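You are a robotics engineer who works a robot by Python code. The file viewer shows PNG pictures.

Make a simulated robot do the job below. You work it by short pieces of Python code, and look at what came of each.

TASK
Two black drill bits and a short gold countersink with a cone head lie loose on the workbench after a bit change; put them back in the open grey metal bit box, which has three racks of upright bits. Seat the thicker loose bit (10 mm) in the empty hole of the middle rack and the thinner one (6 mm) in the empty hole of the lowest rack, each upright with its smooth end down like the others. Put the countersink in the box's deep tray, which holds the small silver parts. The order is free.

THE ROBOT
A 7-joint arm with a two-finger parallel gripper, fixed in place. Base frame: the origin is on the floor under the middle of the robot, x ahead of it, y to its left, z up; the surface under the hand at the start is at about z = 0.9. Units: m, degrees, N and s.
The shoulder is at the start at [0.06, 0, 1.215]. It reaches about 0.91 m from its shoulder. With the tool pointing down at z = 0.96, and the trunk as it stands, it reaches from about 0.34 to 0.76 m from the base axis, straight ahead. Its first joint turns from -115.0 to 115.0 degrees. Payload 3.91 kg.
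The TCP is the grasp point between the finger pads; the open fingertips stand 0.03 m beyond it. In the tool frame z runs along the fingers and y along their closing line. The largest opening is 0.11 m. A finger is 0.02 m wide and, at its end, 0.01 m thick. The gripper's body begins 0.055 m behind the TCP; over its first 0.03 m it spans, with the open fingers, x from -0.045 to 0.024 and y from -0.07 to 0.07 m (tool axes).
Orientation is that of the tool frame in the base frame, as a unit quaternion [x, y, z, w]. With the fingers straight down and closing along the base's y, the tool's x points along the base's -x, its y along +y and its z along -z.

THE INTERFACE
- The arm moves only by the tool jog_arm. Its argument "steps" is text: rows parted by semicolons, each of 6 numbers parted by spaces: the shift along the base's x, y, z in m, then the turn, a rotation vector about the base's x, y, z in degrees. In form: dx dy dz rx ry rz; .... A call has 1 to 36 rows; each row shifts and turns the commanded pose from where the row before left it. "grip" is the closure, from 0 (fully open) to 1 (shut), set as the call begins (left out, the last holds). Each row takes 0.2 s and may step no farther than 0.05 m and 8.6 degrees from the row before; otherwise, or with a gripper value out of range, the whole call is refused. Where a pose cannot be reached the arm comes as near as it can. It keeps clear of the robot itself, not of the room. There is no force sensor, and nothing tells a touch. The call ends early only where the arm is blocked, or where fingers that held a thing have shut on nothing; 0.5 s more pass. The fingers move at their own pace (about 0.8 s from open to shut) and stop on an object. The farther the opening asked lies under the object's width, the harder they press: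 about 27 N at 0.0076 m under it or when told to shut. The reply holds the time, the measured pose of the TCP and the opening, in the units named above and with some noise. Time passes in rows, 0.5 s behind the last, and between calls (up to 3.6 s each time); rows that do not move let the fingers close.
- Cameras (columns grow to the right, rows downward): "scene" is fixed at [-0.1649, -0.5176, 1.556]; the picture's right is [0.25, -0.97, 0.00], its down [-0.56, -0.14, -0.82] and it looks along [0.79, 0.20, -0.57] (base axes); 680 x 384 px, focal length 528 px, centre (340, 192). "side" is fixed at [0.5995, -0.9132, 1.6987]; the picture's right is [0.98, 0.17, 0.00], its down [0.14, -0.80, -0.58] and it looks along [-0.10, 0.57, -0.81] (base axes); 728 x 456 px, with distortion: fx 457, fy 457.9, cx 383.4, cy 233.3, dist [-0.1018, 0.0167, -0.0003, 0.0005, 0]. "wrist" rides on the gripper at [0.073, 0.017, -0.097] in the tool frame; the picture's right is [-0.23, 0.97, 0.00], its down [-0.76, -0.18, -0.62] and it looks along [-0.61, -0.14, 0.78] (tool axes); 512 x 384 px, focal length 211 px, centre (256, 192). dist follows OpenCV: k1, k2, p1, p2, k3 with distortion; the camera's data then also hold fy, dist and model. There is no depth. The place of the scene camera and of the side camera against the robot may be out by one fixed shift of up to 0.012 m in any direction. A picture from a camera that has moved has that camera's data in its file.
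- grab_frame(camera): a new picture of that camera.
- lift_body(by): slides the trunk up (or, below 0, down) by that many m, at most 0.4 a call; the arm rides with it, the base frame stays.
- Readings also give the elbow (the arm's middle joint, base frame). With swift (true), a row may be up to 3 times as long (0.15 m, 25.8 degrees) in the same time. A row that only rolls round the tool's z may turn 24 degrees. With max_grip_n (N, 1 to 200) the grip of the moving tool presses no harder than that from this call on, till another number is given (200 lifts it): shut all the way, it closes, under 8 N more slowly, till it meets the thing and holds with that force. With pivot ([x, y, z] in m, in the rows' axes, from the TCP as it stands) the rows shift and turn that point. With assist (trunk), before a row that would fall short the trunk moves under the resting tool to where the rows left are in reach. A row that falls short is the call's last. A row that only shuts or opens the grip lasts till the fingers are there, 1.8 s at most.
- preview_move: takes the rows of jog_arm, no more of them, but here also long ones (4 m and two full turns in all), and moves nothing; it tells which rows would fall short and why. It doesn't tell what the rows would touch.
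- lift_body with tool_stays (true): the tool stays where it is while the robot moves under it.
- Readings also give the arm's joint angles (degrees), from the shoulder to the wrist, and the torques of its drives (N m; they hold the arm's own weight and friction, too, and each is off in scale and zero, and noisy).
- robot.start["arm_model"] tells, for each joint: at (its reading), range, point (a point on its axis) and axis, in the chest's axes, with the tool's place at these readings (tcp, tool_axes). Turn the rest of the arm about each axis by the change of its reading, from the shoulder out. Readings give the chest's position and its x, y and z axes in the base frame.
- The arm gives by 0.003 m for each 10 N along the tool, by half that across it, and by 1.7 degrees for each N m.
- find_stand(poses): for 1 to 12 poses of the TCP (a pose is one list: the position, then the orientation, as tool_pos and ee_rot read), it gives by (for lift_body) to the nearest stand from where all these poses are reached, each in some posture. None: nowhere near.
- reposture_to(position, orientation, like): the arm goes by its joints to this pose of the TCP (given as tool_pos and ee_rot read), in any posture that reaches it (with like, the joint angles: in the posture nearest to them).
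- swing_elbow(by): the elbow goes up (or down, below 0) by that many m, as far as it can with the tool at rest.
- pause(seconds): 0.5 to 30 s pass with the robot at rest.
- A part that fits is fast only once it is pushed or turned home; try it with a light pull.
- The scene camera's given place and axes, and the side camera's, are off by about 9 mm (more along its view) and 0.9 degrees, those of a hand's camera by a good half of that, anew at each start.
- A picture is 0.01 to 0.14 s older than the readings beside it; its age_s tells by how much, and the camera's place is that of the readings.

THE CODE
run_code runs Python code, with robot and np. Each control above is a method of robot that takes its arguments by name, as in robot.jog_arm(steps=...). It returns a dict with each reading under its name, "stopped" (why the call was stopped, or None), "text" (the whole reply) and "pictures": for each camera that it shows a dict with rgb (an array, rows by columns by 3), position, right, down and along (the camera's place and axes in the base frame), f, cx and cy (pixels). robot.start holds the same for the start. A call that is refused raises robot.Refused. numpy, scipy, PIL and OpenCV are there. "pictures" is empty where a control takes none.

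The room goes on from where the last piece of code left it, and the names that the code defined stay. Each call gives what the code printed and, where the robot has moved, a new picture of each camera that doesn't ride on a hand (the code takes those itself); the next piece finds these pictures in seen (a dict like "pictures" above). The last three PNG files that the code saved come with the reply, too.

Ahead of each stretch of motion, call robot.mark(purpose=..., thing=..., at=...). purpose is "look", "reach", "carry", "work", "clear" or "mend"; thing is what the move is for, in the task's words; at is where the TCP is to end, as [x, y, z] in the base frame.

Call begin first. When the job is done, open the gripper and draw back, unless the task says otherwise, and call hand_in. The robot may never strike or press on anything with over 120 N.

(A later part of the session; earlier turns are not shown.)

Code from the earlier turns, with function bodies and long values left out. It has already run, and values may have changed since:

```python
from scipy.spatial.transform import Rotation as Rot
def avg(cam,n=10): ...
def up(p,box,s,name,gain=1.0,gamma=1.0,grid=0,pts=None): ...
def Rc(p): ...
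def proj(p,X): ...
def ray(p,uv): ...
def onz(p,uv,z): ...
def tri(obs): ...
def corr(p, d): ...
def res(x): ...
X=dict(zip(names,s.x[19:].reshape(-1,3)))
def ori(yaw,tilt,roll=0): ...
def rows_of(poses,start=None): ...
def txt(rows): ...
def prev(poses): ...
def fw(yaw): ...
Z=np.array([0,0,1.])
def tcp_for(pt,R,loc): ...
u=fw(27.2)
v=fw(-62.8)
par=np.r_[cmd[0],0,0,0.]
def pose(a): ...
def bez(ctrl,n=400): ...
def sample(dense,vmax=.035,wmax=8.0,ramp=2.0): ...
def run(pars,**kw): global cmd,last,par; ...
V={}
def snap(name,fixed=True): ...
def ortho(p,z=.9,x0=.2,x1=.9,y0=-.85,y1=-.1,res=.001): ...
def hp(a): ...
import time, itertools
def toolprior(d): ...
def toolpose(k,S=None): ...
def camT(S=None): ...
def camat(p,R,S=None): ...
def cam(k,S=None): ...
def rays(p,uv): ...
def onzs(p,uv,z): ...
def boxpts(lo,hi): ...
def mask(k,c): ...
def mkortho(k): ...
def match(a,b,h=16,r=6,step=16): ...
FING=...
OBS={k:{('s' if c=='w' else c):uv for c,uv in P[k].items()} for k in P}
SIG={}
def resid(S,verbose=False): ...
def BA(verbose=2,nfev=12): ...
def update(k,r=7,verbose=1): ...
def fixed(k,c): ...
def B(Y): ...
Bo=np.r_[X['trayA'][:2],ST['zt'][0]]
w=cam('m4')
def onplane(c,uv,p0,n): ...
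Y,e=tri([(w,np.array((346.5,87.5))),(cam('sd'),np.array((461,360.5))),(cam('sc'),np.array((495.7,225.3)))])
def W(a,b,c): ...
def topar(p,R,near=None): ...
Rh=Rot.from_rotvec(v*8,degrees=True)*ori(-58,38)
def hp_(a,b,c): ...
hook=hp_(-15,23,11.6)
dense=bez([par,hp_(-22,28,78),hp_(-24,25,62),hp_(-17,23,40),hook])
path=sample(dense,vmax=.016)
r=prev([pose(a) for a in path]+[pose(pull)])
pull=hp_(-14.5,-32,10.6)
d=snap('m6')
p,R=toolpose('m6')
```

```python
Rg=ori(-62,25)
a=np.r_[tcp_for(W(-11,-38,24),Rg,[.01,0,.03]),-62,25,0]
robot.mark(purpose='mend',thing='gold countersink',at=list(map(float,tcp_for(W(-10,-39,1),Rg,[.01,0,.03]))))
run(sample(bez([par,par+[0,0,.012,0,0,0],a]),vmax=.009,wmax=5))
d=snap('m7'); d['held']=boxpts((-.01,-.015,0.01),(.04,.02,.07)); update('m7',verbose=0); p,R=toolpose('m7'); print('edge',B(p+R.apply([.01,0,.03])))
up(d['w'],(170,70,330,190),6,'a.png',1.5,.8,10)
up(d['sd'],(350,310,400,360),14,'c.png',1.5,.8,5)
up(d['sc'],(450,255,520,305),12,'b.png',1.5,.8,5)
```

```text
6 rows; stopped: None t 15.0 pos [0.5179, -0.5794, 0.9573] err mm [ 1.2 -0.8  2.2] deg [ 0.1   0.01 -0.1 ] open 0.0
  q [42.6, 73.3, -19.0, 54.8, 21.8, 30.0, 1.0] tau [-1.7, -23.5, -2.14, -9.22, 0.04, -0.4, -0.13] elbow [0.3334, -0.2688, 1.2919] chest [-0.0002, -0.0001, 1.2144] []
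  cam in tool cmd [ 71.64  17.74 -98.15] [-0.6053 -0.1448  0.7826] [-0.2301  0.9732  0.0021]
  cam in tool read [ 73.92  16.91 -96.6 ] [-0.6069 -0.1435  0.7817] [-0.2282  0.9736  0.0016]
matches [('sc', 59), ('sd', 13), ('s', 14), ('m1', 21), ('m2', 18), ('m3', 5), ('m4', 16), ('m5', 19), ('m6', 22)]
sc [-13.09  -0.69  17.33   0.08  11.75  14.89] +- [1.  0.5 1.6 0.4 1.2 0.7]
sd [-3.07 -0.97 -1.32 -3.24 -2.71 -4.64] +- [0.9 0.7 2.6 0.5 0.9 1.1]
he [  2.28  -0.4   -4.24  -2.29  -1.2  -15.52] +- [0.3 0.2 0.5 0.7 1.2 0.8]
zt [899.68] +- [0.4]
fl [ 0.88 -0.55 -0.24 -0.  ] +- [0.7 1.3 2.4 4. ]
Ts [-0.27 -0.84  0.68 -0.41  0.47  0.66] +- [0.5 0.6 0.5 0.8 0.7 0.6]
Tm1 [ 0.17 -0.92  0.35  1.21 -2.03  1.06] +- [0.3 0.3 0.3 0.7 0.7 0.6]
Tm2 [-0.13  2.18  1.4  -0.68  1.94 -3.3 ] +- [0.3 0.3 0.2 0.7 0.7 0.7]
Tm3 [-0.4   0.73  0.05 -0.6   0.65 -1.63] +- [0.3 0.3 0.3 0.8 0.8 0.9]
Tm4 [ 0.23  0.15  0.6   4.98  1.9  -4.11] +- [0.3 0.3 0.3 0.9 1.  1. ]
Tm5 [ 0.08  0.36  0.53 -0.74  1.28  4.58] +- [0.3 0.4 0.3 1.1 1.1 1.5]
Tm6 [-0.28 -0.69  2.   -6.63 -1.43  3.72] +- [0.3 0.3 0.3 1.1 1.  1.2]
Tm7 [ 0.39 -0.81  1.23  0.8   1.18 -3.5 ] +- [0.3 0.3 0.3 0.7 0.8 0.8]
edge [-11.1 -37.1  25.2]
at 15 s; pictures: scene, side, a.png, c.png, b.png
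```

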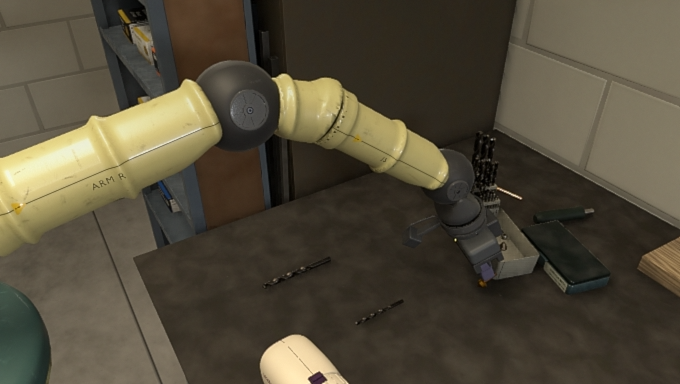

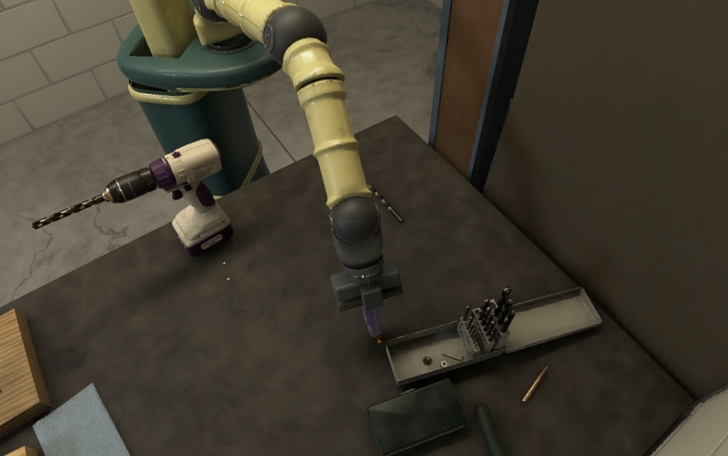

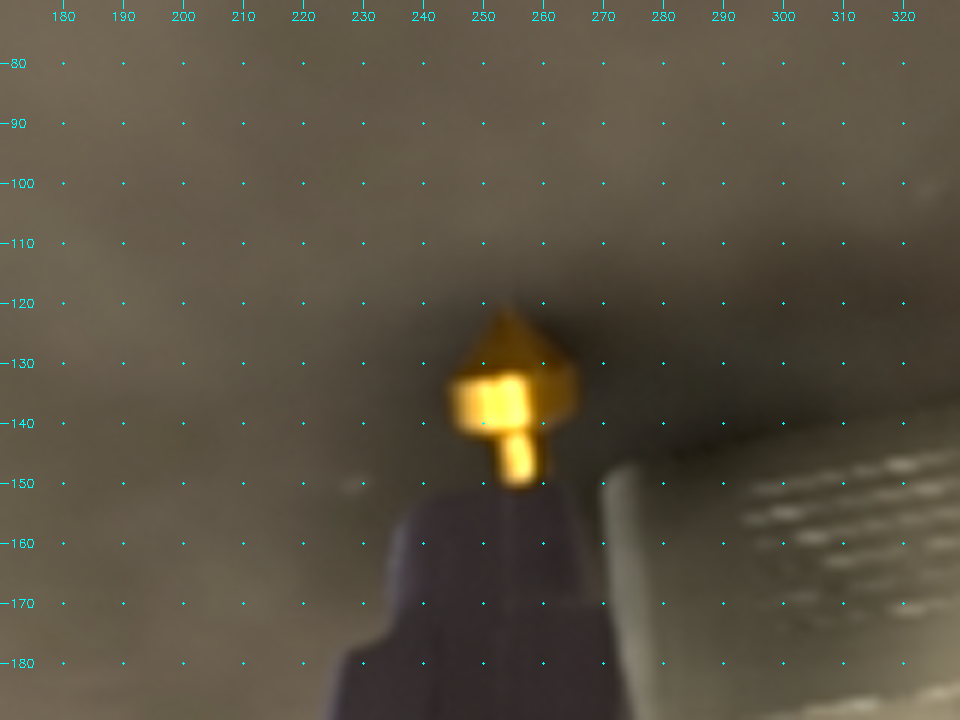

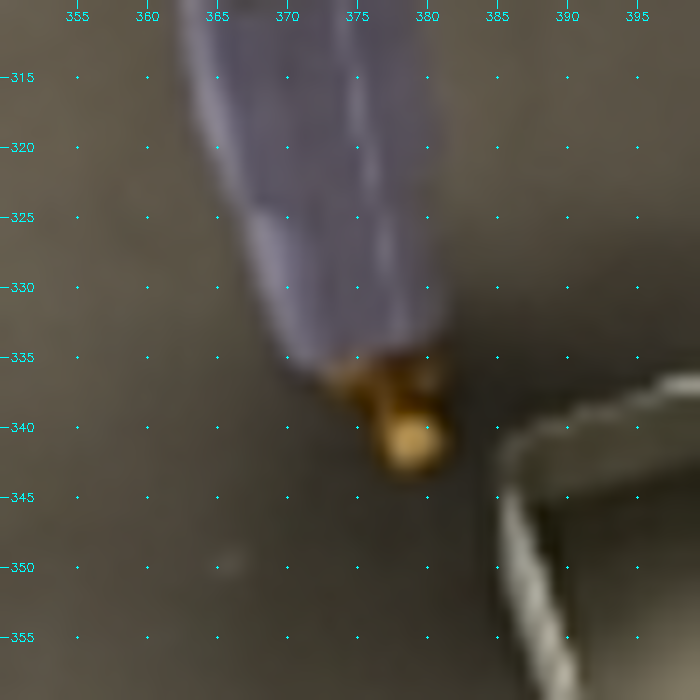

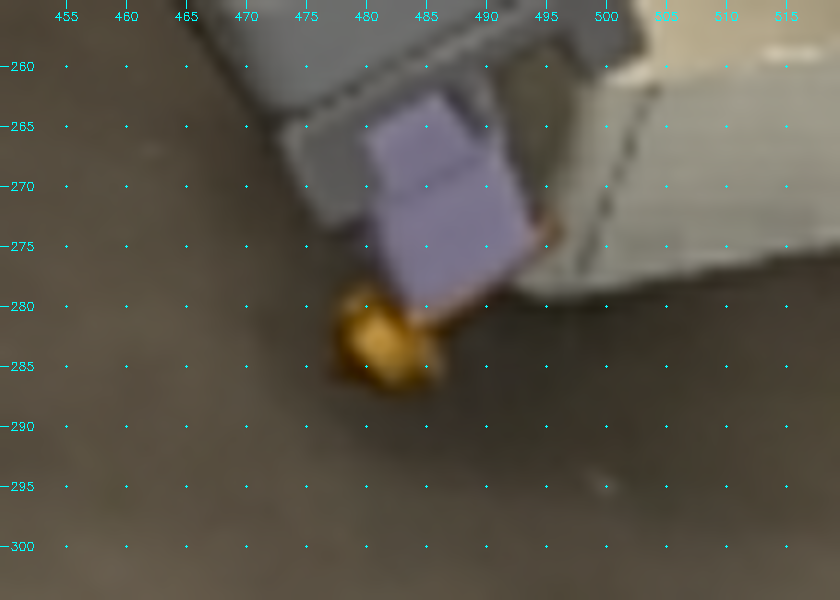

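```python
w=cam('m7'); sc=cam('sc'); sd=cam('sd')
for n,o in dict(tip=[(w,(254.3,120.5)),(sc,(477.5,286))],head=[(w,(255.3,135)),(sc,(482,282.6))],end=[(sd,(378.7,341)),(sc,(495.3,274))]).items():
    Y,e=tri([(c,np.array(q)) for c,q in o]); print(n,Y,B(Y),e,np.round(R.inv().apply(Y-p)*1e3,1)); X['cs3'+n]=Y
print(B(onz(w,(254.3,120.5),.9002)),B(onz(w,(255.3,135),.908)))
dd=X['cs3end']-X['cs3tip']; print(np.degrees(np.arctan2(dd[1],dd[0])),np.degrees(np.arcsin(dd[2]/np.linalg.norm(dd))),np.linalg.norm(dd))
```

```text
tip [ 0.5235 -0.58    0.8993] [ -5.7 -37.3  -0.4] [array([0.2, 0.4]), array([-0.1,  0.1])] [20.9  5.4 53.2]
head [ 0.5254 -0.5864  0.907 ] [ -6.9 -30.7   7.3] [array([0.1, 0.2]), array([-0.1,  0.1])] [11.7  4.1 49. ]
end [ 0.533  -0.6055  0.9242] [ -8.8 -10.2  24.5] [array([-0.1,  0.1]), array([-0.1, -0. ])] [-14.2   1.9  42. ]
[ -5.6 -38.5   0.5] [ -6.8 -32.    8.3]
-69.47136575884848 42.37670290273048 0.03692941032172247
at 15 s; pictures: none, as the robot has not moved
```

```python
Rg=ori(-67,38); g=W(-8.1,-18.3,18)
pg=tcp_for(g,Rg,[0,0,.023])
robot.mark(purpose='mend',thing='gold countersink',at=list(map(float,pg)))
pre=np.r_[pg-Rg.apply([0,0,.019]),-67,38,0]
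path=sample(bez([par,pre,pre,np.r_[pg,-67,38,0]]),vmax=.007,wmax=4.5,ramp=1)
for a in path:
    p,R=pose(a); print(np.round(R.inv().apply(g-p)*1e3,1),B(p+R.apply([-.01,.022,.03])))
run(path,grip=.77)
d=snap('m8'); d['held']=boxpts((-.01,-.015,0.01),(.04,.02,.05)); update('m8',verbose=0); p,R=toolpose('m8'); print([np.round(R.inv().apply(X['cs3'+n]-p)*1e3,1) for n in('tip','head','end')])
up(d['w'],(190,90,320,210),7,'a.png',1.5,.8,10)
up(d['sc'],(450,255,520,305),12,'b.png',1.5,.8,5)
```

```text
[-4.5  2.2 43.5] [ 11.7 -19.5  32.5]
[-2.9  1.5 42.9] [ 12.4 -18.3  32.7]
[-1.4  0.8 41.9] [ 13.1 -16.9  32.6]
[-0.2  0.2 38.1] [ 13.5 -13.9  30.3]
[-0.   0.  32.1] [ 13.3 -10.1  25.8]
[-0.  0. 26.] [13.1 -6.4 21. ]
[ 0.  0. 23.] [12.9 -4.5 18.6]
7 rows; stopped: None t 16.7 pos [0.5235, -0.5856, 0.9355] err mm [-0.9 -0.7 -0.3] deg [-0.16  0.07  0.08] open 0.0251
  q [37.9, 74.6, -22.4, 63.6, 24.9, 9.1, 6.0] tau [-0.68, -23.47, -2.65, -7.68, 0.21, -0.76, -0.07] elbow [0.3561, -0.2461, 1.2849] chest [-0.0001, 0.0, 1.2144] []
  cam in tool cmd [ 73.55  17.5  -98.55] [-0.6083 -0.1404  0.7811] [-0.2241  0.9746  0.0007]
  cam in tool read [ 73.28  18.72 -99.13] [-0.6063 -0.1412  0.7826] [-0.2265  0.9741  0.0003]
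matches [('sc', 13), ('sd', 0), ('s', 14), ('m1', 1), ('m2', 6), ('m3', 0), ('m4', 0), ('m5', 4), ('m6', 14), ('m7', 15)]
sc [-12.99  -0.69  17.32   0.07  11.66  14.84] +- [1.  0.5 1.6 0.3 1.2 0.7]
sd [-3.01 -0.91 -1.41 -3.22 -2.75 -4.72] +- [0.9 0.7 2.6 0.5 0.9 1. ]
he [  2.3   -0.41  -4.24  -2.39  -1.32 -15.52] +- [0.3 0.2 0.5 0.7 1.2 0.8]
zt [899.66] +- [0.4]
fl [ 0.93 -0.54 -0.15 -0.  ] +- [0.7 1.3 2.4 4. ]
Ts [-0.27 -0.84  0.66 -0.39  0.57  0.8 ] +- [0.5 0.6 0.5 0.8 0.7 0.6]
Tm1 [ 0.18 -0.94  0.34  1.31 -2.05  1.26] +- [0.3 0.3 0.3 0.7 0.7 0.6]
Tm2 [-0.1   2.15  1.39 -0.59  1.9  -3.11] +- [0.3 0.3 0.2 0.6 0.6 0.7]
Tm3 [-0.36  0.7   0.03 -0.52  0.64 -1.49] +- [0.3 0.3 0.2 0.8 0.8 0.9]
Tm4 [ 0.26  0.13  0.59  5.06  1.89 -3.92] +- [0.3 0.3 0.3 0.9 1.  1. ]
Tm5 [ 0.12  0.31  0.5  -0.69  1.29  4.63] +- [0.3 0.4 0.3 1.1 1.1 1.5]
Tm6 [-0.23 -0.71  1.98 -6.63 -1.31  3.64] +- [0.3 0.3 0.3 1.1 1.  1.1]
Tm7 [ 0.42 -0.85  1.2   0.87  1.15 -3.29] +- [0.2 0.3 0.2 0.7 0.7 0.7]
Tm8 [-0.52  0.51  0.33 -2.33  1.12  0.54] +- [0.3 0.3 0.3 1.2 1.1 1.2]
[array([26.1,  1.4, 26.3]), array([16.1,  0.6, 24.4]), array([-10.7,   0.1,  23.6])]
at 17 s; pictures: scene, side, a.png, b.png
```

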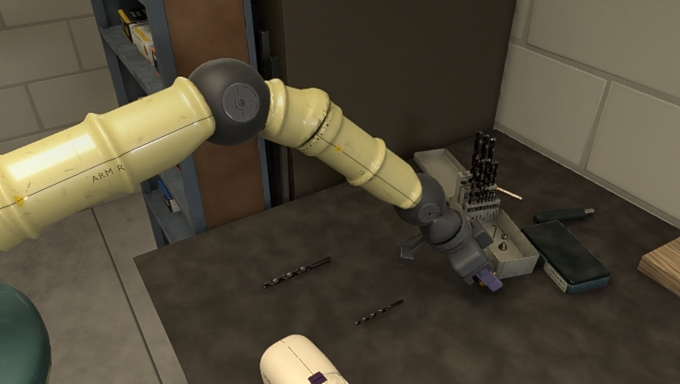

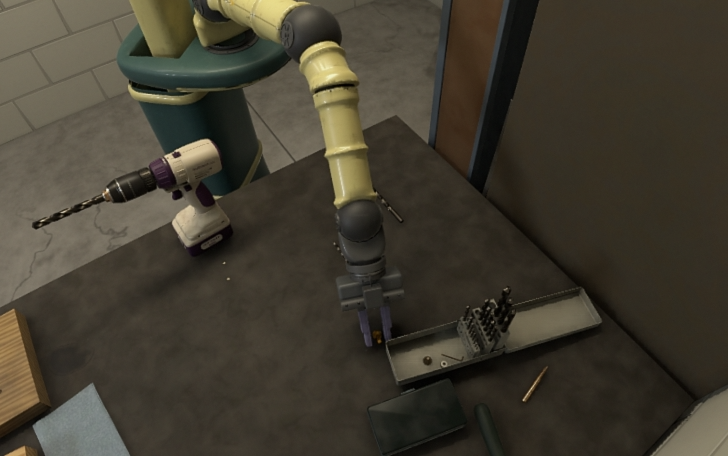

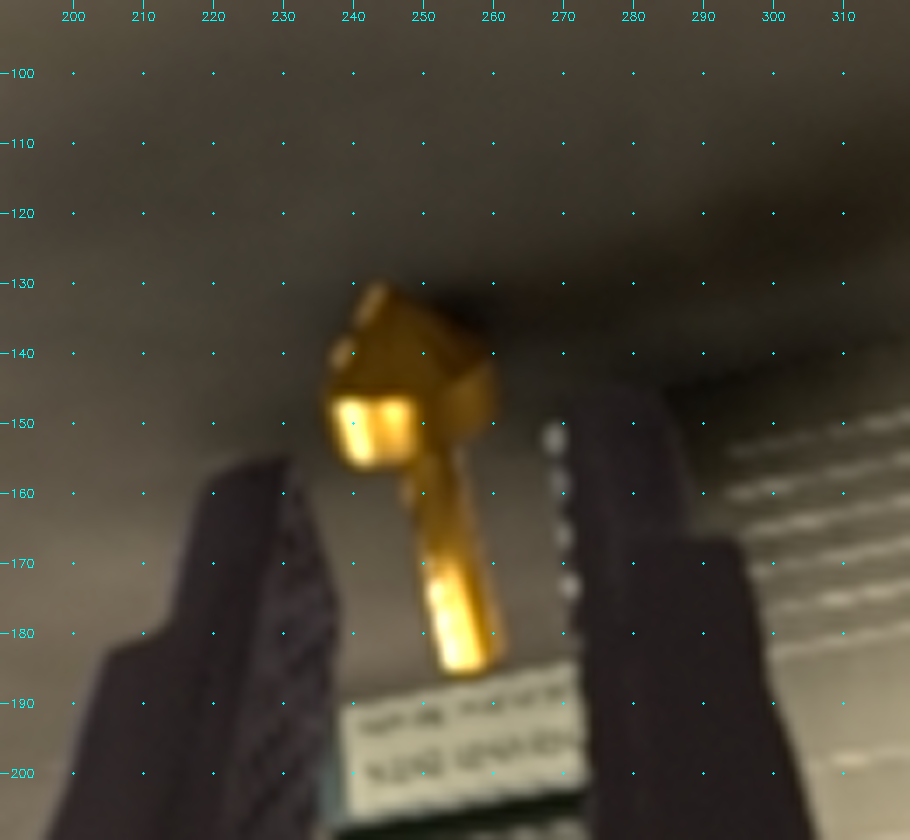

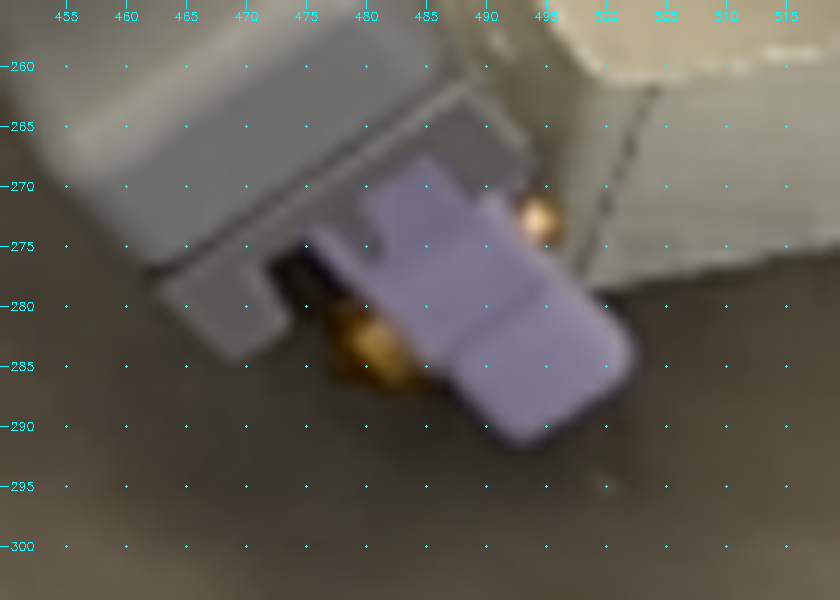

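```python
run([par],grip=1.0,max_grip_n=15)
d=snap('g1',False); g1=V.pop('g1')
assert .002<last['opening']<.018
Rt=ori(-57,39); pt=tcp_for(W(31,44,29.5),Rt,[0,0,.0235])
robot.mark(purpose='carry',thing='gold countersink',at=list(map(float,pt)))
hv=np.r_[pt+Z*.04,-57,39,0]
path=sample(bez([par,par+[0,0,.06,0,0,0],par+[0,0,.075,3,0,0],hv+[0,0,.025,0,0,0],hv]),vmax=.022)
for a in path:
    p,R=pose(a); print(B(p+R.apply([.026,0,.026])),B(p+R.apply([-.01,.013,.03])))
r=prev([pose(a) for a in path]+[(pt,Rt)]); assert 'every row' in r['text']
run(path)
d=snap('m9'); d['held']=boxpts((-.01,-.01,0),(.035,.01,.04))
up(d['w'],(0,0,512,384),2,'c.png',1.3,.85)
up(g1['w'],(210,110,290,190),8,'a.png',1.8,.8,10);up(d['w'],(210,110,290,190),8,'b.png',1.8,.8,10)
```

```text
1 rows; stopped: None t 18.4 pos [0.5253, -0.5833, 0.9356] err mm [ 0.9  1.6 -0.2] deg [-0.2   0.09  0.17] open 0.0047
  q [37.7, 74.6, -22.6, 63.5, 24.9, 9.2, 6.2] tau [-0.18, -23.4, -2.58, -8.15, 0.06, -0.61, -0.08] elbow [0.3545, -0.2475, 1.284] chest [-0.0, 0.0, 1.2144] []
  cam in tool cmd [ 74.19  16.69 -99.17] [-0.6099 -0.1383  0.7803] [-0.2221  0.9751 -0.0007]
  cam in tool read [ 72.81  15.52 -98.82] [-0.6073 -0.1405  0.7819] [-0.226   0.9742 -0.0004]
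[ -6.7 -36.9   6.9] [ 4.  -5.2 26. ]
[ -6.6 -36.6  21.6] [ 4.2 -5.  40.6]
[ -5.2 -34.1  43.3] [ 6.1 -2.6 62.3]
[  0.7 -23.8  61.2] [13.2  7.2 80.3]
[11.  -6.  68.1] [24.9 24.3 87.3]
[21.8 12.9 65.7] [37.1 42.4 85.1]
[27.9 23.4 58. ] [43.8 52.5 77.5]
[29.1 25.5 51.2] [45.1 54.5 70.7]
every row is in reach
8 rows; stopped: None t 20.6 pos [0.5844, -0.6229, 0.9869] err mm [-0.8  0.2 -0.6] deg [ 0.16 -0.02  0.05] open 0.0047
  q [43.2, 81.0, -20.4, 35.1, 20.8, 27.2, 2.1] tau [-0.57, -25.25, -1.94, -8.98, 0.13, -0.76, -0.06] elbow [0.3342, -0.2738, 1.2402] chest [-0.0, 0.0, 1.2144] []
  cam in tool cmd [ 71.5   16.34 -98.35] [-0.6063 -0.1397  0.7828] [-0.2278  0.9737 -0.0027]
  cam in tool read [ 70.9   17.02 -98.23] [-0.608  -0.1409  0.7812] [-0.2274  0.9738 -0.0014]
at 21 s; pictures: scene, side, c.png, a.png, b.png
```

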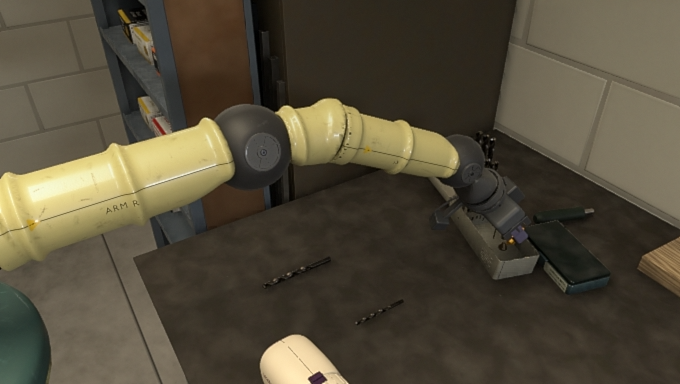

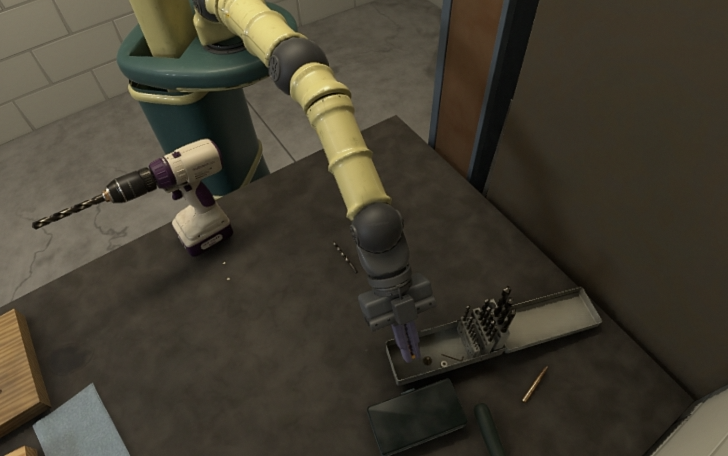

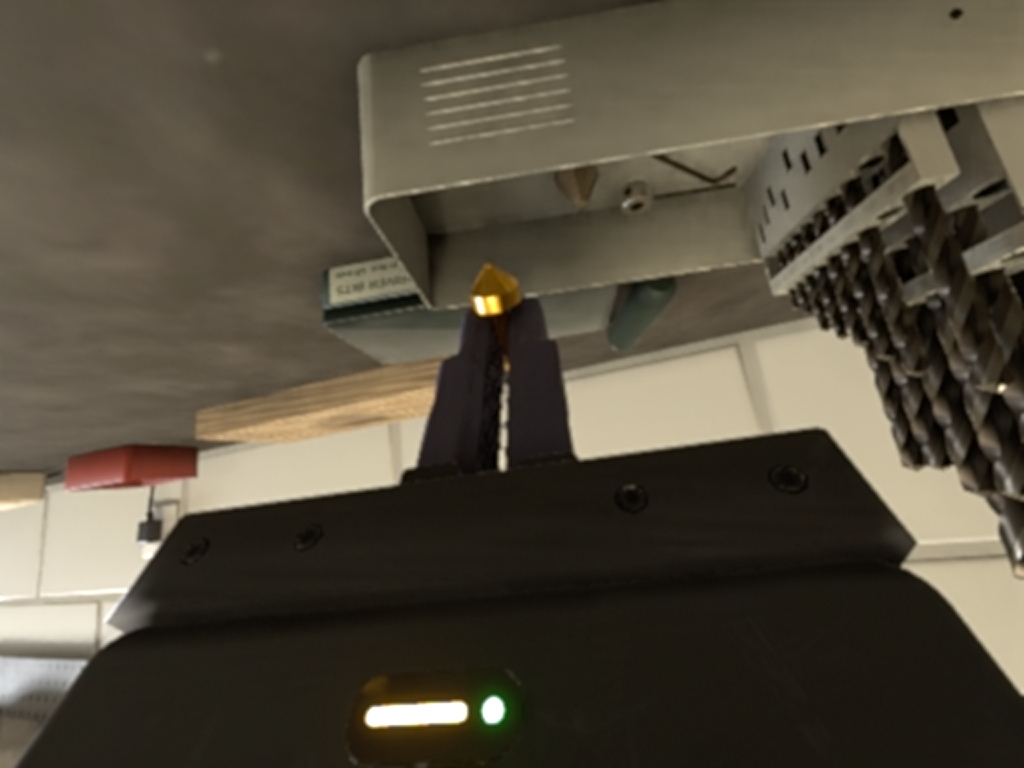

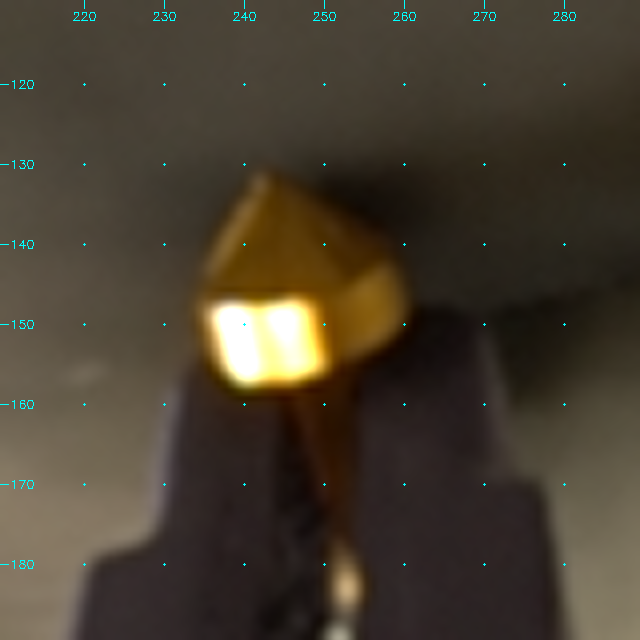

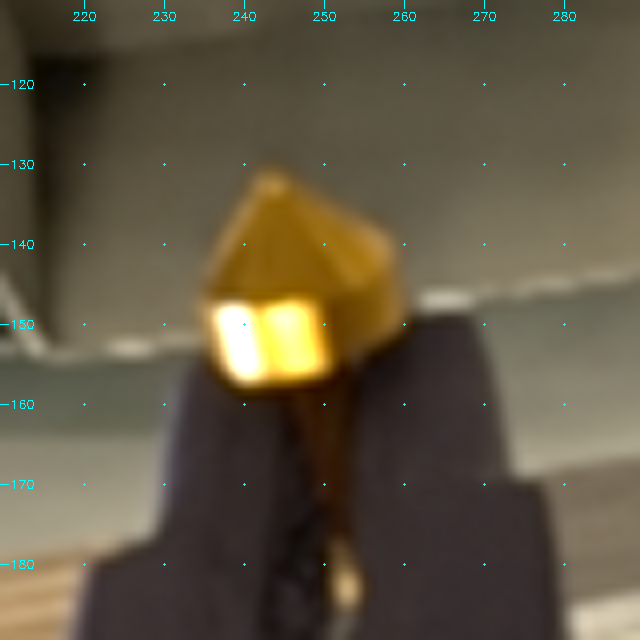

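```python
run(sample(bez([par,np.r_[pt,-57,39,0]]),vmax=.014))
robot.mark(purpose='clear',thing='gold countersink',at=list(map(float,pt+Z*.06)))
run([par],grip=.875)
d=snap('g2'); g2=V.pop('g2')
up(g2['sd'],(370,310,460,400),10,'a.png',1.6,.8,10)
update('m9',verbose=0); w=cam('m9')
up(w,(400,0,512,210),6,'c.png',1.6,.8,10,pts=[proj(w,X[k]) for k in('h10','h6','top65','rivet')])
```

```text
5 rows; stopped: None t 22.0 pos [0.5857, -0.6235, 0.947] err mm [ 0.5 -0.4 -0.5] deg [-0.02 -0.04  0.13] open 0.0047
  q [43.8, 86.5, -20.9, 30.1, 20.6, 26.6, 3.6] tau [0.17, -25.1, -1.57, -9.39, 0.14, -0.7, -0.12] elbow [0.3294, -0.2796, 1.2038] chest [-0.0001, 0.0, 1.2144] []
1 rows; stopped: None t 22.5 pos [0.5867, -0.6234, 0.9485] err mm [ 1.5 -0.3  1. ] deg [-0.02 -0.04  0.13] open 0.0136
  q [43.8, 86.4, -20.9, 30.0, 20.6, 26.7, 3.6] tau [-0.19, -24.45, -1.28, -9.46, 0.14, -0.67, -0.04] elbow [0.3306, -0.2806, 1.2029] chest [-0.0002, 0.0, 1.2144] []
  cam in tool cmd [ 72.68  16.27 -99.79] [-0.6066 -0.14    0.7827] [-0.2266  0.974  -0.0014]
  cam in tool read [ 74.07  15.42 -99.69] [-0.6058 -0.1422  0.7829] [-0.2281  0.9736  0.0004]
matches [('sc', 33), ('sd', 2), ('s', 3), ('m1', 0), ('m2', 4), ('m3', 0), ('m4', 47), ('m5', 14), ('m6', 3), ('m7', 16), ('m8', 0)]
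sc [-13.13  -0.71  17.3    0.08  11.89  15.03] +- [1.  0.5 1.6 0.3 1.1 0.7]
sd [-3.18 -0.89 -1.36 -3.21 -2.57 -4.49] +- [0.9 0.7 2.5 0.5 0.9 1. ]
he [  2.31  -0.4   -4.27  -2.37  -1.48 -15.26] +- [0.3 0.2 0.5 0.6 1.2 0.7]
zt [899.69] +- [0.4]
fl [ 1.01 -0.47 -0.2  -0.  ] +- [0.7 1.3 2.4 4. ]
Ts [-0.19 -0.86  0.66 -0.43  0.56  0.81] +- [0.5 0.6 0.5 0.8 0.7 0.6]
Tm1 [ 0.2  -0.95  0.35  1.26 -1.94  1.26] +- [0.3 0.3 0.3 0.7 0.7 0.6]
Tm2 [-0.12  2.14  1.39 -0.63  2.03 -3.07] +- [0.2 0.3 0.2 0.6 0.6 0.6]
Tm3 [-0.39  0.68  0.04 -0.56  0.76 -1.47] +- [0.3 0.3 0.2 0.8 0.7 0.9]
Tm4 [ 0.28  0.1   0.58  4.86  2.24 -4.24] +- [0.3 0.3 0.3 0.8 0.9 0.9]
Tm5 [ 0.08  0.28  0.54 -0.61  1.38  4.44] +- [0.3 0.3 0.3 1.1 1.1 1.5]
Tm6 [-0.26 -0.74  2.   -6.73 -1.18  3.65] +- [0.2 0.3 0.3 1.1 1.  1.1]
Tm7 [ 0.38 -0.88  1.22  0.89  1.31 -3.27] +- [0.2 0.2 0.2 0.6 0.7 0.7]
Tm8 [-0.56  0.48  0.35 -2.39  1.21  0.58] +- [0.2 0.3 0.3 1.2 1.1 1.2]
Tm9 [-0.29  0.04  0.08  2.65 -1.94  1.09] +- [0.3 0.3 0.3 0.9 0.9 0.8]
at 23 s; pictures: scene, side, a.png, c.png
```

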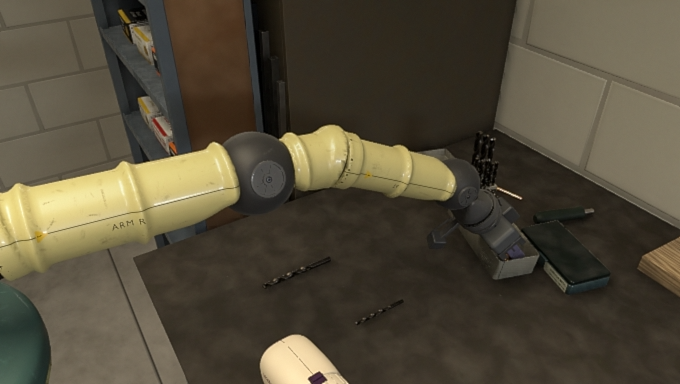

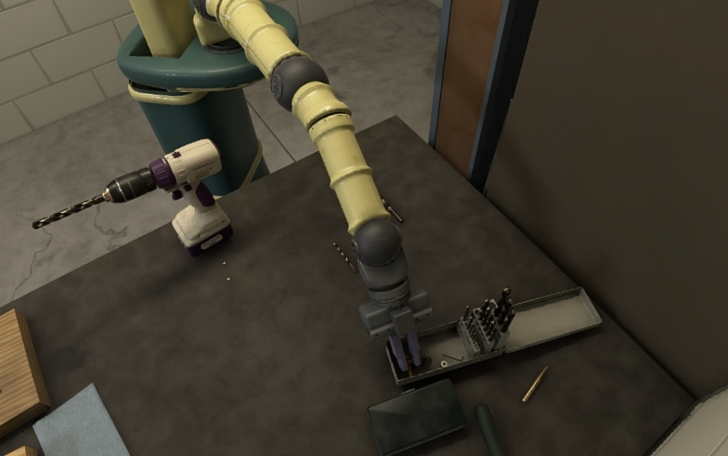

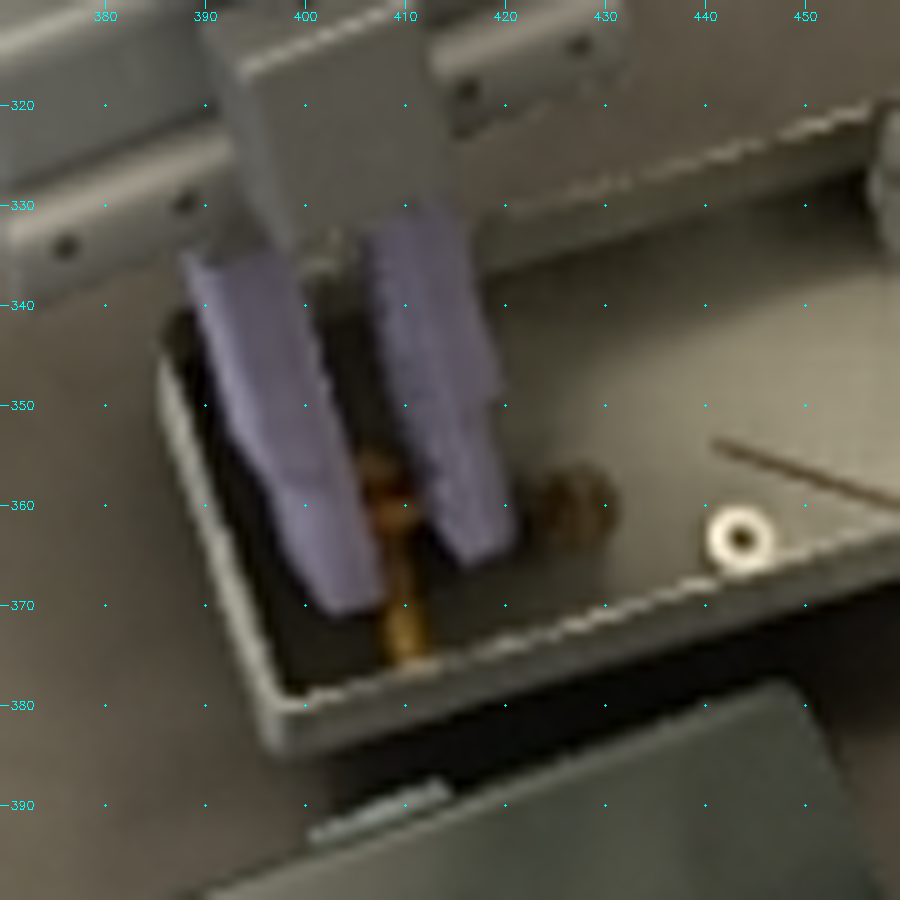

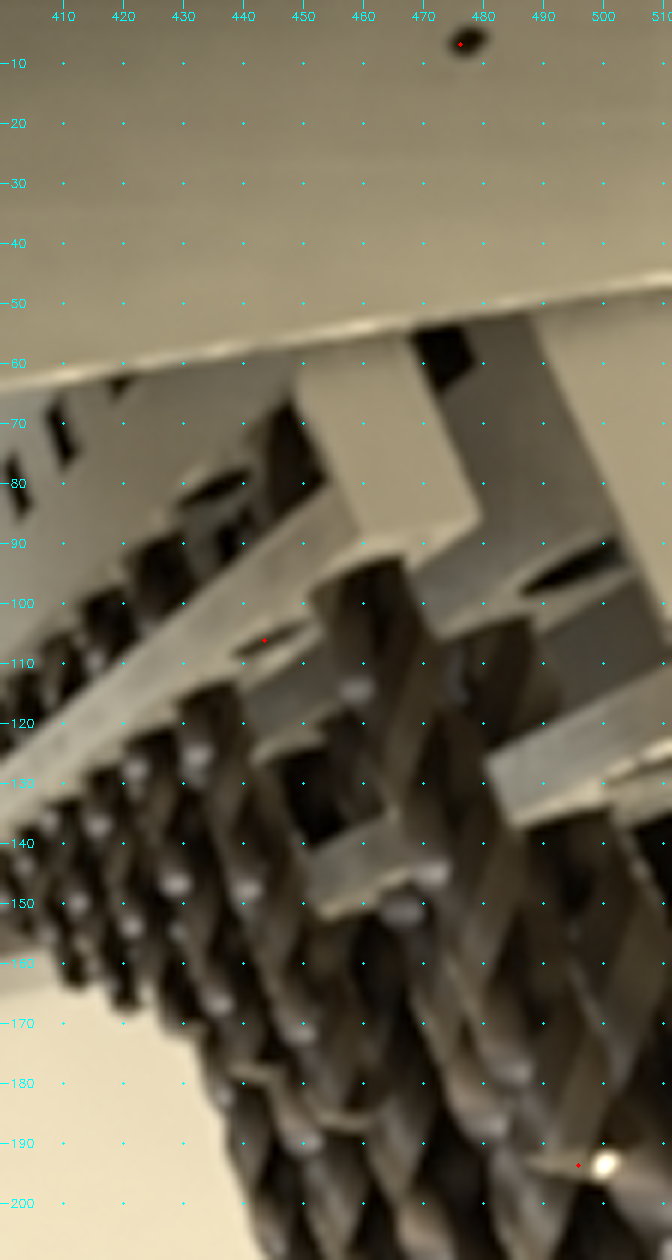

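```python
OBS['h6']['m9']=(443.8,106.2); OBS['rivet']['m9']=(477.3,6.3); OBS['top65']['m9']=(496.5,193.5)
OBS['h6b']=dict(m4=(415.7,79.2),m9=(435,80.5),sc=(473,209.5)); OBS['h10b']=dict(m4=(465.7,91.8),m9=(495,95),sc=(465.5,195.5)); SIG['h6b']=SIG['h10b']=1.5
BA(1)
for k in('h10','h10b','h6','h6b','top65'): print(k,X[k],B(X[k]))
print(camT()['position'], onplane(camT(),(232,0),[0,0,.025],Z))
c=fixed('m3','sc'); p,R=toolpose('m3')
pts=[proj(c,p+R.apply([x,.02,z])) for x in np.arange(.07,.121,.01) for z in np.arange(-.14,-.079,.01)]
up(c,(360,235,430,300),12,'a.png',2,.8,0,pts=pts)
# preview of the bit sequences
for nm,r_,L,h,roll in (('b10',.005,.082,'h10',-180),('b10',.005,.082,'h10',180),('b6',.003,.083,'h6',180),('b6',.003,.083,'h6',-180)):
    dd=X[nm+'end']-X[nm+'tip']; yaw=np.degrees(np.arctan2(dd[1],dd[0])); g=X[nm+'end']-fw(yaw)*L; g[2]=.93
    a0=np.r_[par[:3]+Z*.08,par[3:]]; a1=np.r_[g+Z*.05,yaw,0,roll]; a2=np.r_[g,yaw,0,roll]
    a3=np.r_[X[h]+Z*(L+.02)-fw(-57)*.025,-57,90,0]
    seq=list(np.linspace(a0,a1,5))+[a2]+list(np.linspace(a1+[0,0,.05,0,0,0],a3,6))+[a3-[0,0,.06,0,0,0]]
    print(nm,roll,yaw,np.linalg.norm(dd)); prev([pose(a) for a in seq])
```

```text
fing [-0.5  0.5 -0.7 -0.1  1.1  0.   0.8  0.3 -1.6 -0.3  0.7 -0.7  1.1  0.5]
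sc [-13.15  -0.71  17.29   0.08  11.92  15.05] +- [1.  0.5 1.6 0.3 1.1 0.7]
sd [-3.19 -0.88 -1.38 -3.21 -2.55 -4.46] +- [0.9 0.7 2.5 0.5 0.9 1. ]
he [  2.31  -0.39  -4.27  -2.36  -1.51 -15.23] +- [0.3 0.2 0.5 0.6 1.2 0.7]
zt [899.68] +- [0.4]
fl [ 1.01 -0.47 -0.2   0.  ] +- [0.7 1.3 2.4 4. ]
Ts [-0.18 -0.86  0.67 -0.43  0.55  0.81] +- [0.5 0.6 0.5 0.8 0.7 0.6]
Tm1 [ 0.2  -0.95  0.35  1.25 -1.94  1.26] +- [0.3 0.3 0.3 0.7 0.7 0.6]
Tm2 [-0.12  2.13  1.39 -0.64  2.04 -3.07] +- [0.2 0.3 0.2 0.6 0.6 0.6]
Tm3 [-0.39  0.68  0.03 -0.57  0.77 -1.47] +- [0.3 0.3 0.2 0.8 0.7 0.9]
Tm4 [ 0.28  0.1   0.6   4.9   2.2  -4.28] +- [0.3 0.3 0.3 0.8 0.9 0.8]
Tm5 [ 0.08  0.27  0.54 -0.62  1.38  4.44] +- [0.3 0.3 0.3 1.1 1.1 1.5]
Tm6 [-0.27 -0.75  1.99 -6.75 -1.17  3.65] +- [0.2 0.2 0.3 1.1 1.  1.1]
Tm7 [ 0.38 -0.89  1.22  0.87  1.31 -3.27] +- [0.2 0.2 0.2 0.6 0.7 0.7]
Tm8 [-0.56  0.47  0.34 -2.4   1.22  0.58] +- [0.2 0.3 0.3 1.2 1.1 1.2]
Tm9 [-0.29  0.06  0.1   2.7  -1.94  1.12] +- [0.3 0.3 0.3 0.8 0.9 0.8]
h10 [ 0.6957 -0.5449  0.9797] [163.6  10.3  80. ]
h10b [ 0.6985 -0.5472  0.9598] [165.   13.6  60.1]
h6 [ 0.68   -0.5615  0.9596] [142.   17.8  59.9]
h6b [ 0.6852 -0.5631  0.9404] [145.9  21.6  40.7]
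top65 [ 0.6745 -0.5532  1.0117] [140.9   8.  112. ]
[ 0.0754  0.0199 -0.1001] [0.0854 0.0102 0.025 ]
b10 -180 -44.226485314949414 0.1312438983422294
every row is in reach
b10 180 -44.226485314949414 0.1312438983422294
every row is in reach
b6 180 -45.1606871214614 0.0921365082115342
every row is in reach
b6 -180 -45.1606871214614 0.0921365082115342
every row is in reach
at 23 s; pictures: scene, side, a.png
```

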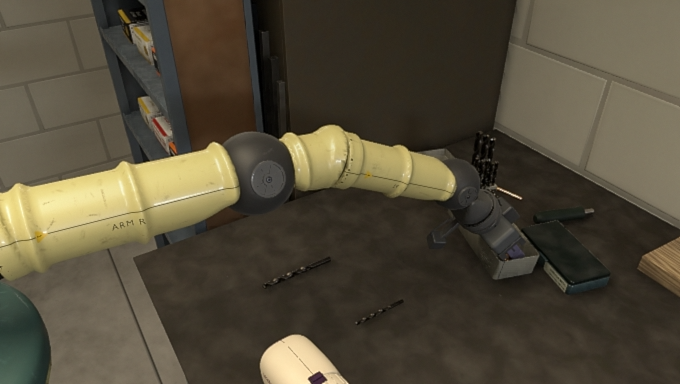

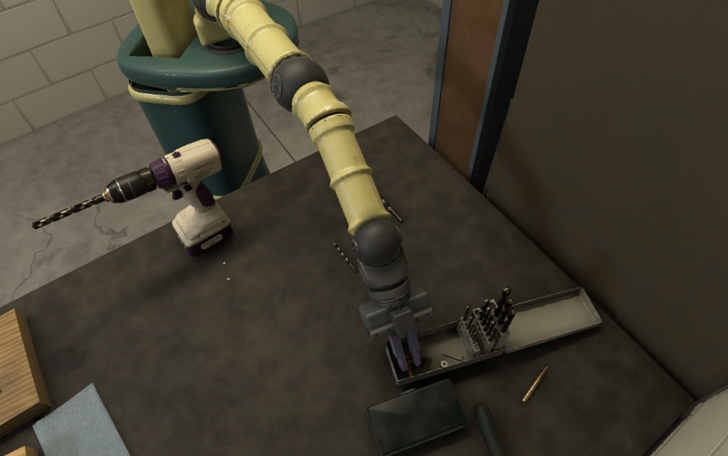

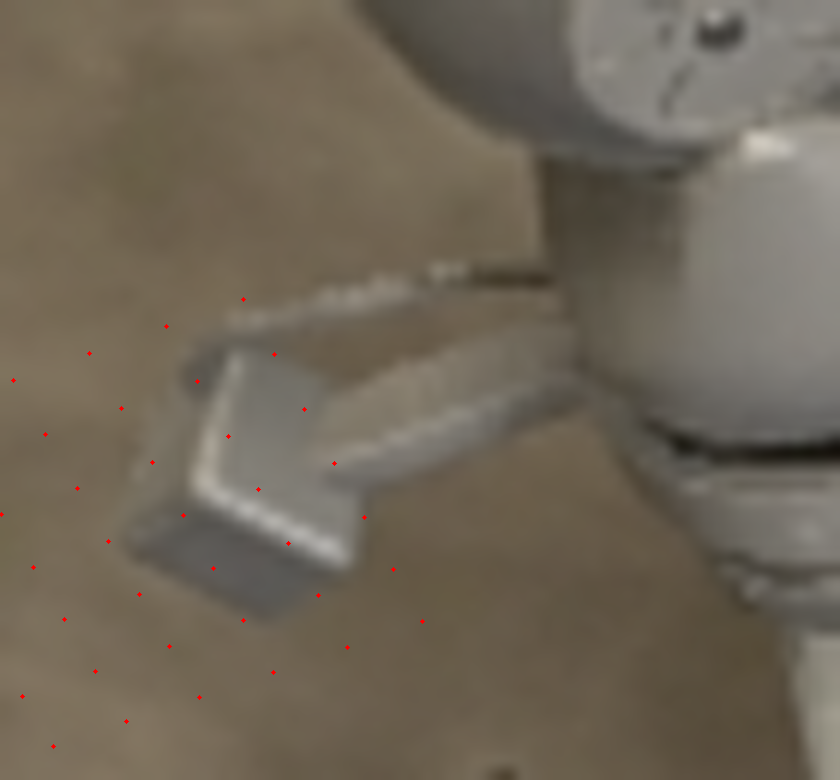

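```python
w=cam('m4')
for h,uv in (('h6',(415.7,79.2)),('h10',(465.7,91.8))):
    zs=np.arange(.93,.97,.0002); e=[np.linalg.norm(proj(w,np.r_[X[h][:2],z])-uv) for z in zs]; print(h,'second plate',zs[np.argmin(e)],min(e))
HAND=np.vstack([boxpts((-.01,-.02,0),(.01,.02,.03)),boxpts((-.045,-.07,-.11),(.024,.07,-.055)),boxpts((.065,0,-.128),(.103,.04,-.088)),boxpts((-.04,-.04,-.25),(.04,.04,-.16))])
def hull_pts(H):
    out=[]
    for i in range(0,len(H),8):
        lo,hi=H[i:i+8].min(0),H[i:i+8].max(0); out.append(np.array(list(itertools.product(*[np.linspace(a,b,max(2,int((b-a)/.012)+1)) for a,b in zip(lo,hi)]))))
    return np.vstack(out)
HP=hull_pts(HAND)
OB=dict(tray=((-3,-2,0),(200,78,42)),low=((136,2,0),(149,73,112)),mid=((156,2,0),(172,73,155)),high=((176,2,0),(197,75,187)))
def clear(path,pts=None):
    pts=HP if pts is None else pts; out={}
    for i,a in enumerate(path):
        p,R=pose(a); Y=p+R.apply(pts); b=(Y-Bo)@np.array([u,v,Z]).T*1e3
        ds={k:np.linalg.norm(np.maximum(0,np.maximum(np.array(lo)-b,b-hi)),axis=1).min() for k,(lo,hi) in OB.items()}
        ds['table']=b[:,2].min(); ds['drill']=(Y[:,0].min()-.23)*1e3; ds['cab']=(.49-(Y[:,0]+Y[:,1]).max())*707
        for k,x in ds.items():
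            if k not in out or x<out[k][0]: out[k]=(round(float(x),1),i)
    return out
def ss(t,a,b): x=np.clip((t-a)/(b-a),0,1); return x*x*(3-2*x)
dd=X['b10end']-X['b10tip']; y10=np.degrees(np.arctan2(dd[1],dd[0])); g10=X['b10end']-fw(y10)*.081; g10[2]=.9302
hov=np.r_[g10+Z*.04,y10,0,-180]
dense=bez([par,par+[0,0,.11,0,0,0],np.r_[.54,-.53,1.06,0,0,0],np.r_[.48,-.30,1.05,0,0,0],hov+[0,0,.04,0,0,0],hov]); t=np.linspace(0,1,len(dense))[:,None]
dense[:,3:]=par[3:]+(hov[3:]-par[3:])*ss(t,.07,1)
path=sample(dense,vmax=.028,wmax=8.45,ramp=1); print(len(path),np.round(path[:6],3),clear(path[2:]))
r=prev([pose(a) for a in path]+[(g10,ori(y10,0,180))]); assert 'every row' in r['text']
robot.mark(purpose='reach',thing='thicker loose bit (10 mm)',at=list(map(float,g10)))
run(path)
d=snap('n1'); up(d['w'],(0,0,512,384),2,'c.png',1.3,.85)
```

```text
h6 second plate 0.9431999999999986 0.433361018003314
h10 second plate 0.9605999999999967 4.639671628543848
28 [[  0.585  -0.622   0.961 -57.     39.      0.   ]
 [  0.582  -0.616   0.987 -56.99   38.968  -0.147]
 [  0.576  -0.602   1.009 -56.737  38.198  -3.702]
 [  0.569  -0.584   1.022 -56.295  36.847  -9.936]
 [  0.563  -0.566   1.03  -55.806  35.355 -16.822]
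 [  0.557  -0.549   1.035 -55.304  33.822 -23.899]] {'tray': (36.3, 0), 'low': (66.2, 0), 'mid': (57.3, 0), 'high': (72.8, 0), 'table': (40.5, 25), 'drill': (150.1, 11), 'cab': (126.0, 23)}
every row is in reach
28 rows; stopped: None t 29.3 pos [0.4747, -0.2629, 0.9718] err mm [ 2.  -1.   1.6] deg [-0.09 -0.21 -0.18] open 0.0136
  q [51.2, 53.0, 27.0, 104.6, -42.1, 32.6, -132.6] tau [-0.68, -17.24, 2.74, -5.3, 0.02, -0.03, 0.0] elbow [0.2805, -0.2456, 1.4217] chest [-0.0004, 0.0, 1.2145] []
  cam in tool cmd [ 73.31  17.62 -98.9 ] [-0.6047 -0.1438  0.7834] [-0.2281  0.9737  0.0027]
  cam in tool read [ 71.6   17.98 -97.06] [-0.608  -0.1407  0.7814] [-0.225   0.9744  0.0004]
at 29 s; pictures: scene, side, c.png
```

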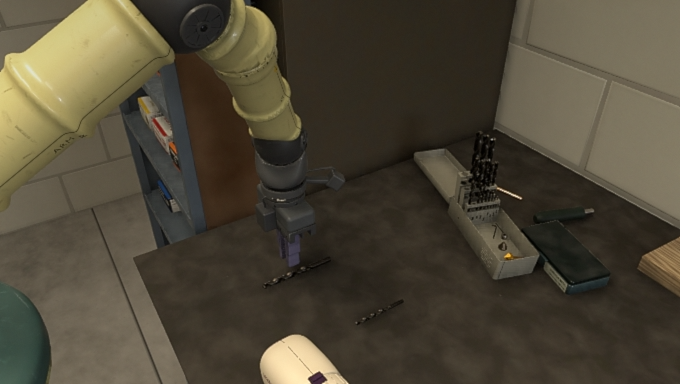

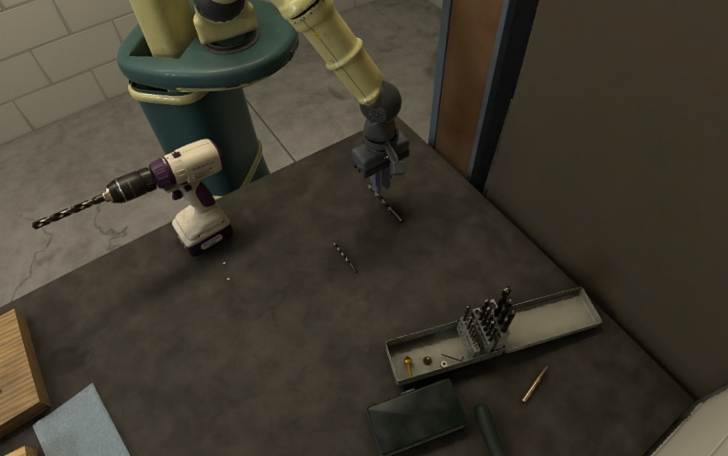

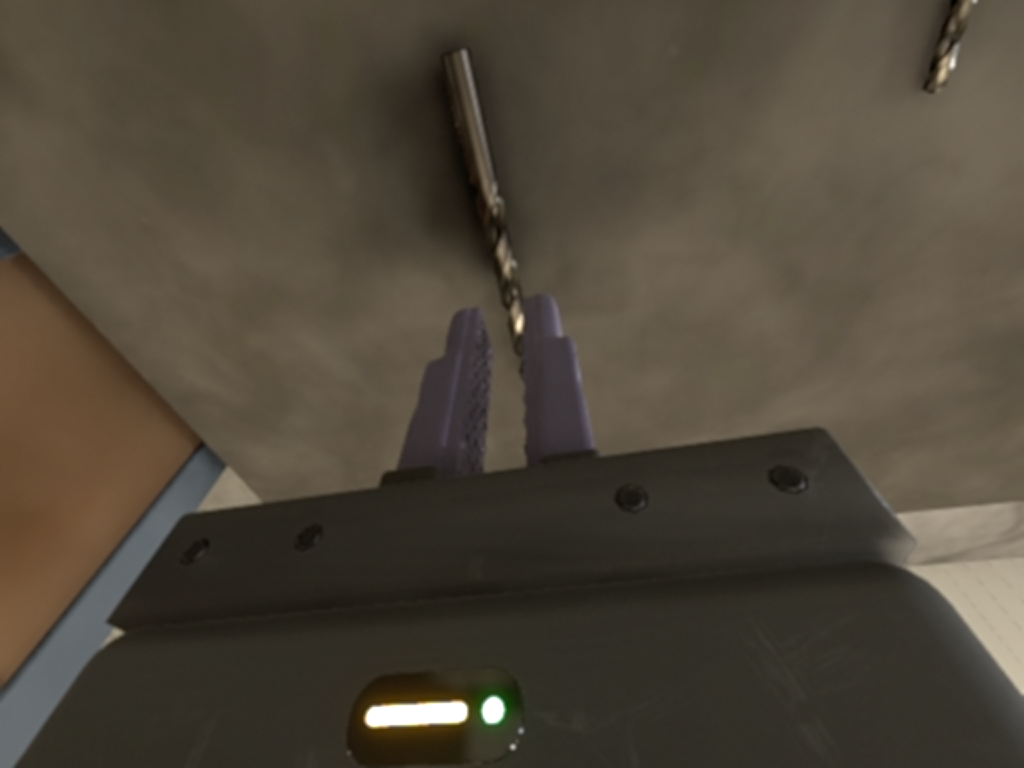

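```python
FING=[([np.sign(f[0][0])*.0097,f[0][1]+np.sign(f[0][1])*.0006,.0293],f[1]) for f in FING]
update('n1'); w=cam('n1'); p,R=toolpose('n1')
for k in('b10tip','b10end'): print(k,X[k],np.round(R.inv().apply(X[k]-p)*1e3,1))
up(w,(200,10,290,180),7,'a.png',1.6,.8,10,pts=proj(w,np.linspace(X['b10tip'],X['b10end'],10)))
up(w,(440,0,510,60),10,'b.png',1.6,.8,10,pts=proj(w,np.linspace(X['b6tip'],X['b6end'],10)))
```

```text
matches [('sc', 60), ('sd', 111), ('s', 69), ('m1', 0), ('m2', 0), ('m3', 0), ('m4', 0), ('m5', 0), ('m6', 0), ('m7', 0), ('m8', 0), ('m9', 0)]

fing [ 0.3  0.9  0.  -0.5  0.7  0.6  0.1  0.1 -0.7  0.1  0.1 -0.1  0.2  0.4]
sc [-13.56  -1.08  17.07   0.25  11.62  15.05] +- [0.9 0.4 1.5 0.3 1.  0.6]
sd [-3.54 -1.97 -0.82 -3.31 -2.4  -4.61] +- [0.8 0.6 2.5 0.5 0.8 0.9]
he [  2.32   0.05  -5.16  -2.26  -1.55 -15.25] +- [0.2 0.2 0.3 0.6 1.  0.7]
zt [900.44] +- [0.4]
fl [ 0.92 -0.89 -1.07 -0.  ] +- [0.6 1.2 2.4 4. ]
Ts [-0.26 -0.33  0.56 -0.16  0.59  0.94] +- [0.4 0.4 0.4 0.7 0.6 0.5]
Tm1 [ 0.1  -0.83  0.27  1.35 -1.99  1.44] +- [0.2 0.3 0.3 0.6 0.6 0.6]
Tm2 [-0.33  2.15  1.34 -0.64  2.03 -2.95] +- [0.2 0.2 0.2 0.6 0.6 0.6]
Tm3 [-0.59  0.71 -0.01 -0.59  0.78 -1.4 ] +- [0.2 0.2 0.2 0.7 0.7 0.9]
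Tm4 [ 0.36  0.06  0.73  4.85  2.15 -4.18] +- [0.3 0.3 0.3 0.8 0.9 0.8]
Tm5 [ 0.21  0.26  0.66 -0.67  1.37  4.49] +- [0.2 0.3 0.3 1.1 1.  1.4]
Tm6 [-0.14 -0.76  2.13 -6.77 -1.21  3.72] +- [0.2 0.2 0.2 1.1 1.  1.1]
Tm7 [ 0.3  -0.82  1.18  0.88  1.28 -3.19] +- [0.2 0.2 0.2 0.6 0.7 0.7]
Tm8 [-0.62  0.37  0.46 -2.43  1.26  0.6 ] +- [0.2 0.3 0.3 1.2 1.1 1.2]
Tm9 [-0.23  0.02  0.22  2.66 -1.98  1.21] +- [0.3 0.3 0.3 0.8 0.9 0.8]
Tn1 [ 1.16 -1.02  1.11 -0.68 -3.7  -2.62] +- [0.5 0.4 0.2 0.9 0.8 0.7]
b10tip [ 0.4363 -0.2263  0.9063] [-52.7   0.1  64.8]
b10end [ 0.5304 -0.3178  0.9044] [78.6 -0.2 67.1]
at 29 s; pictures: a.png, b.png
```

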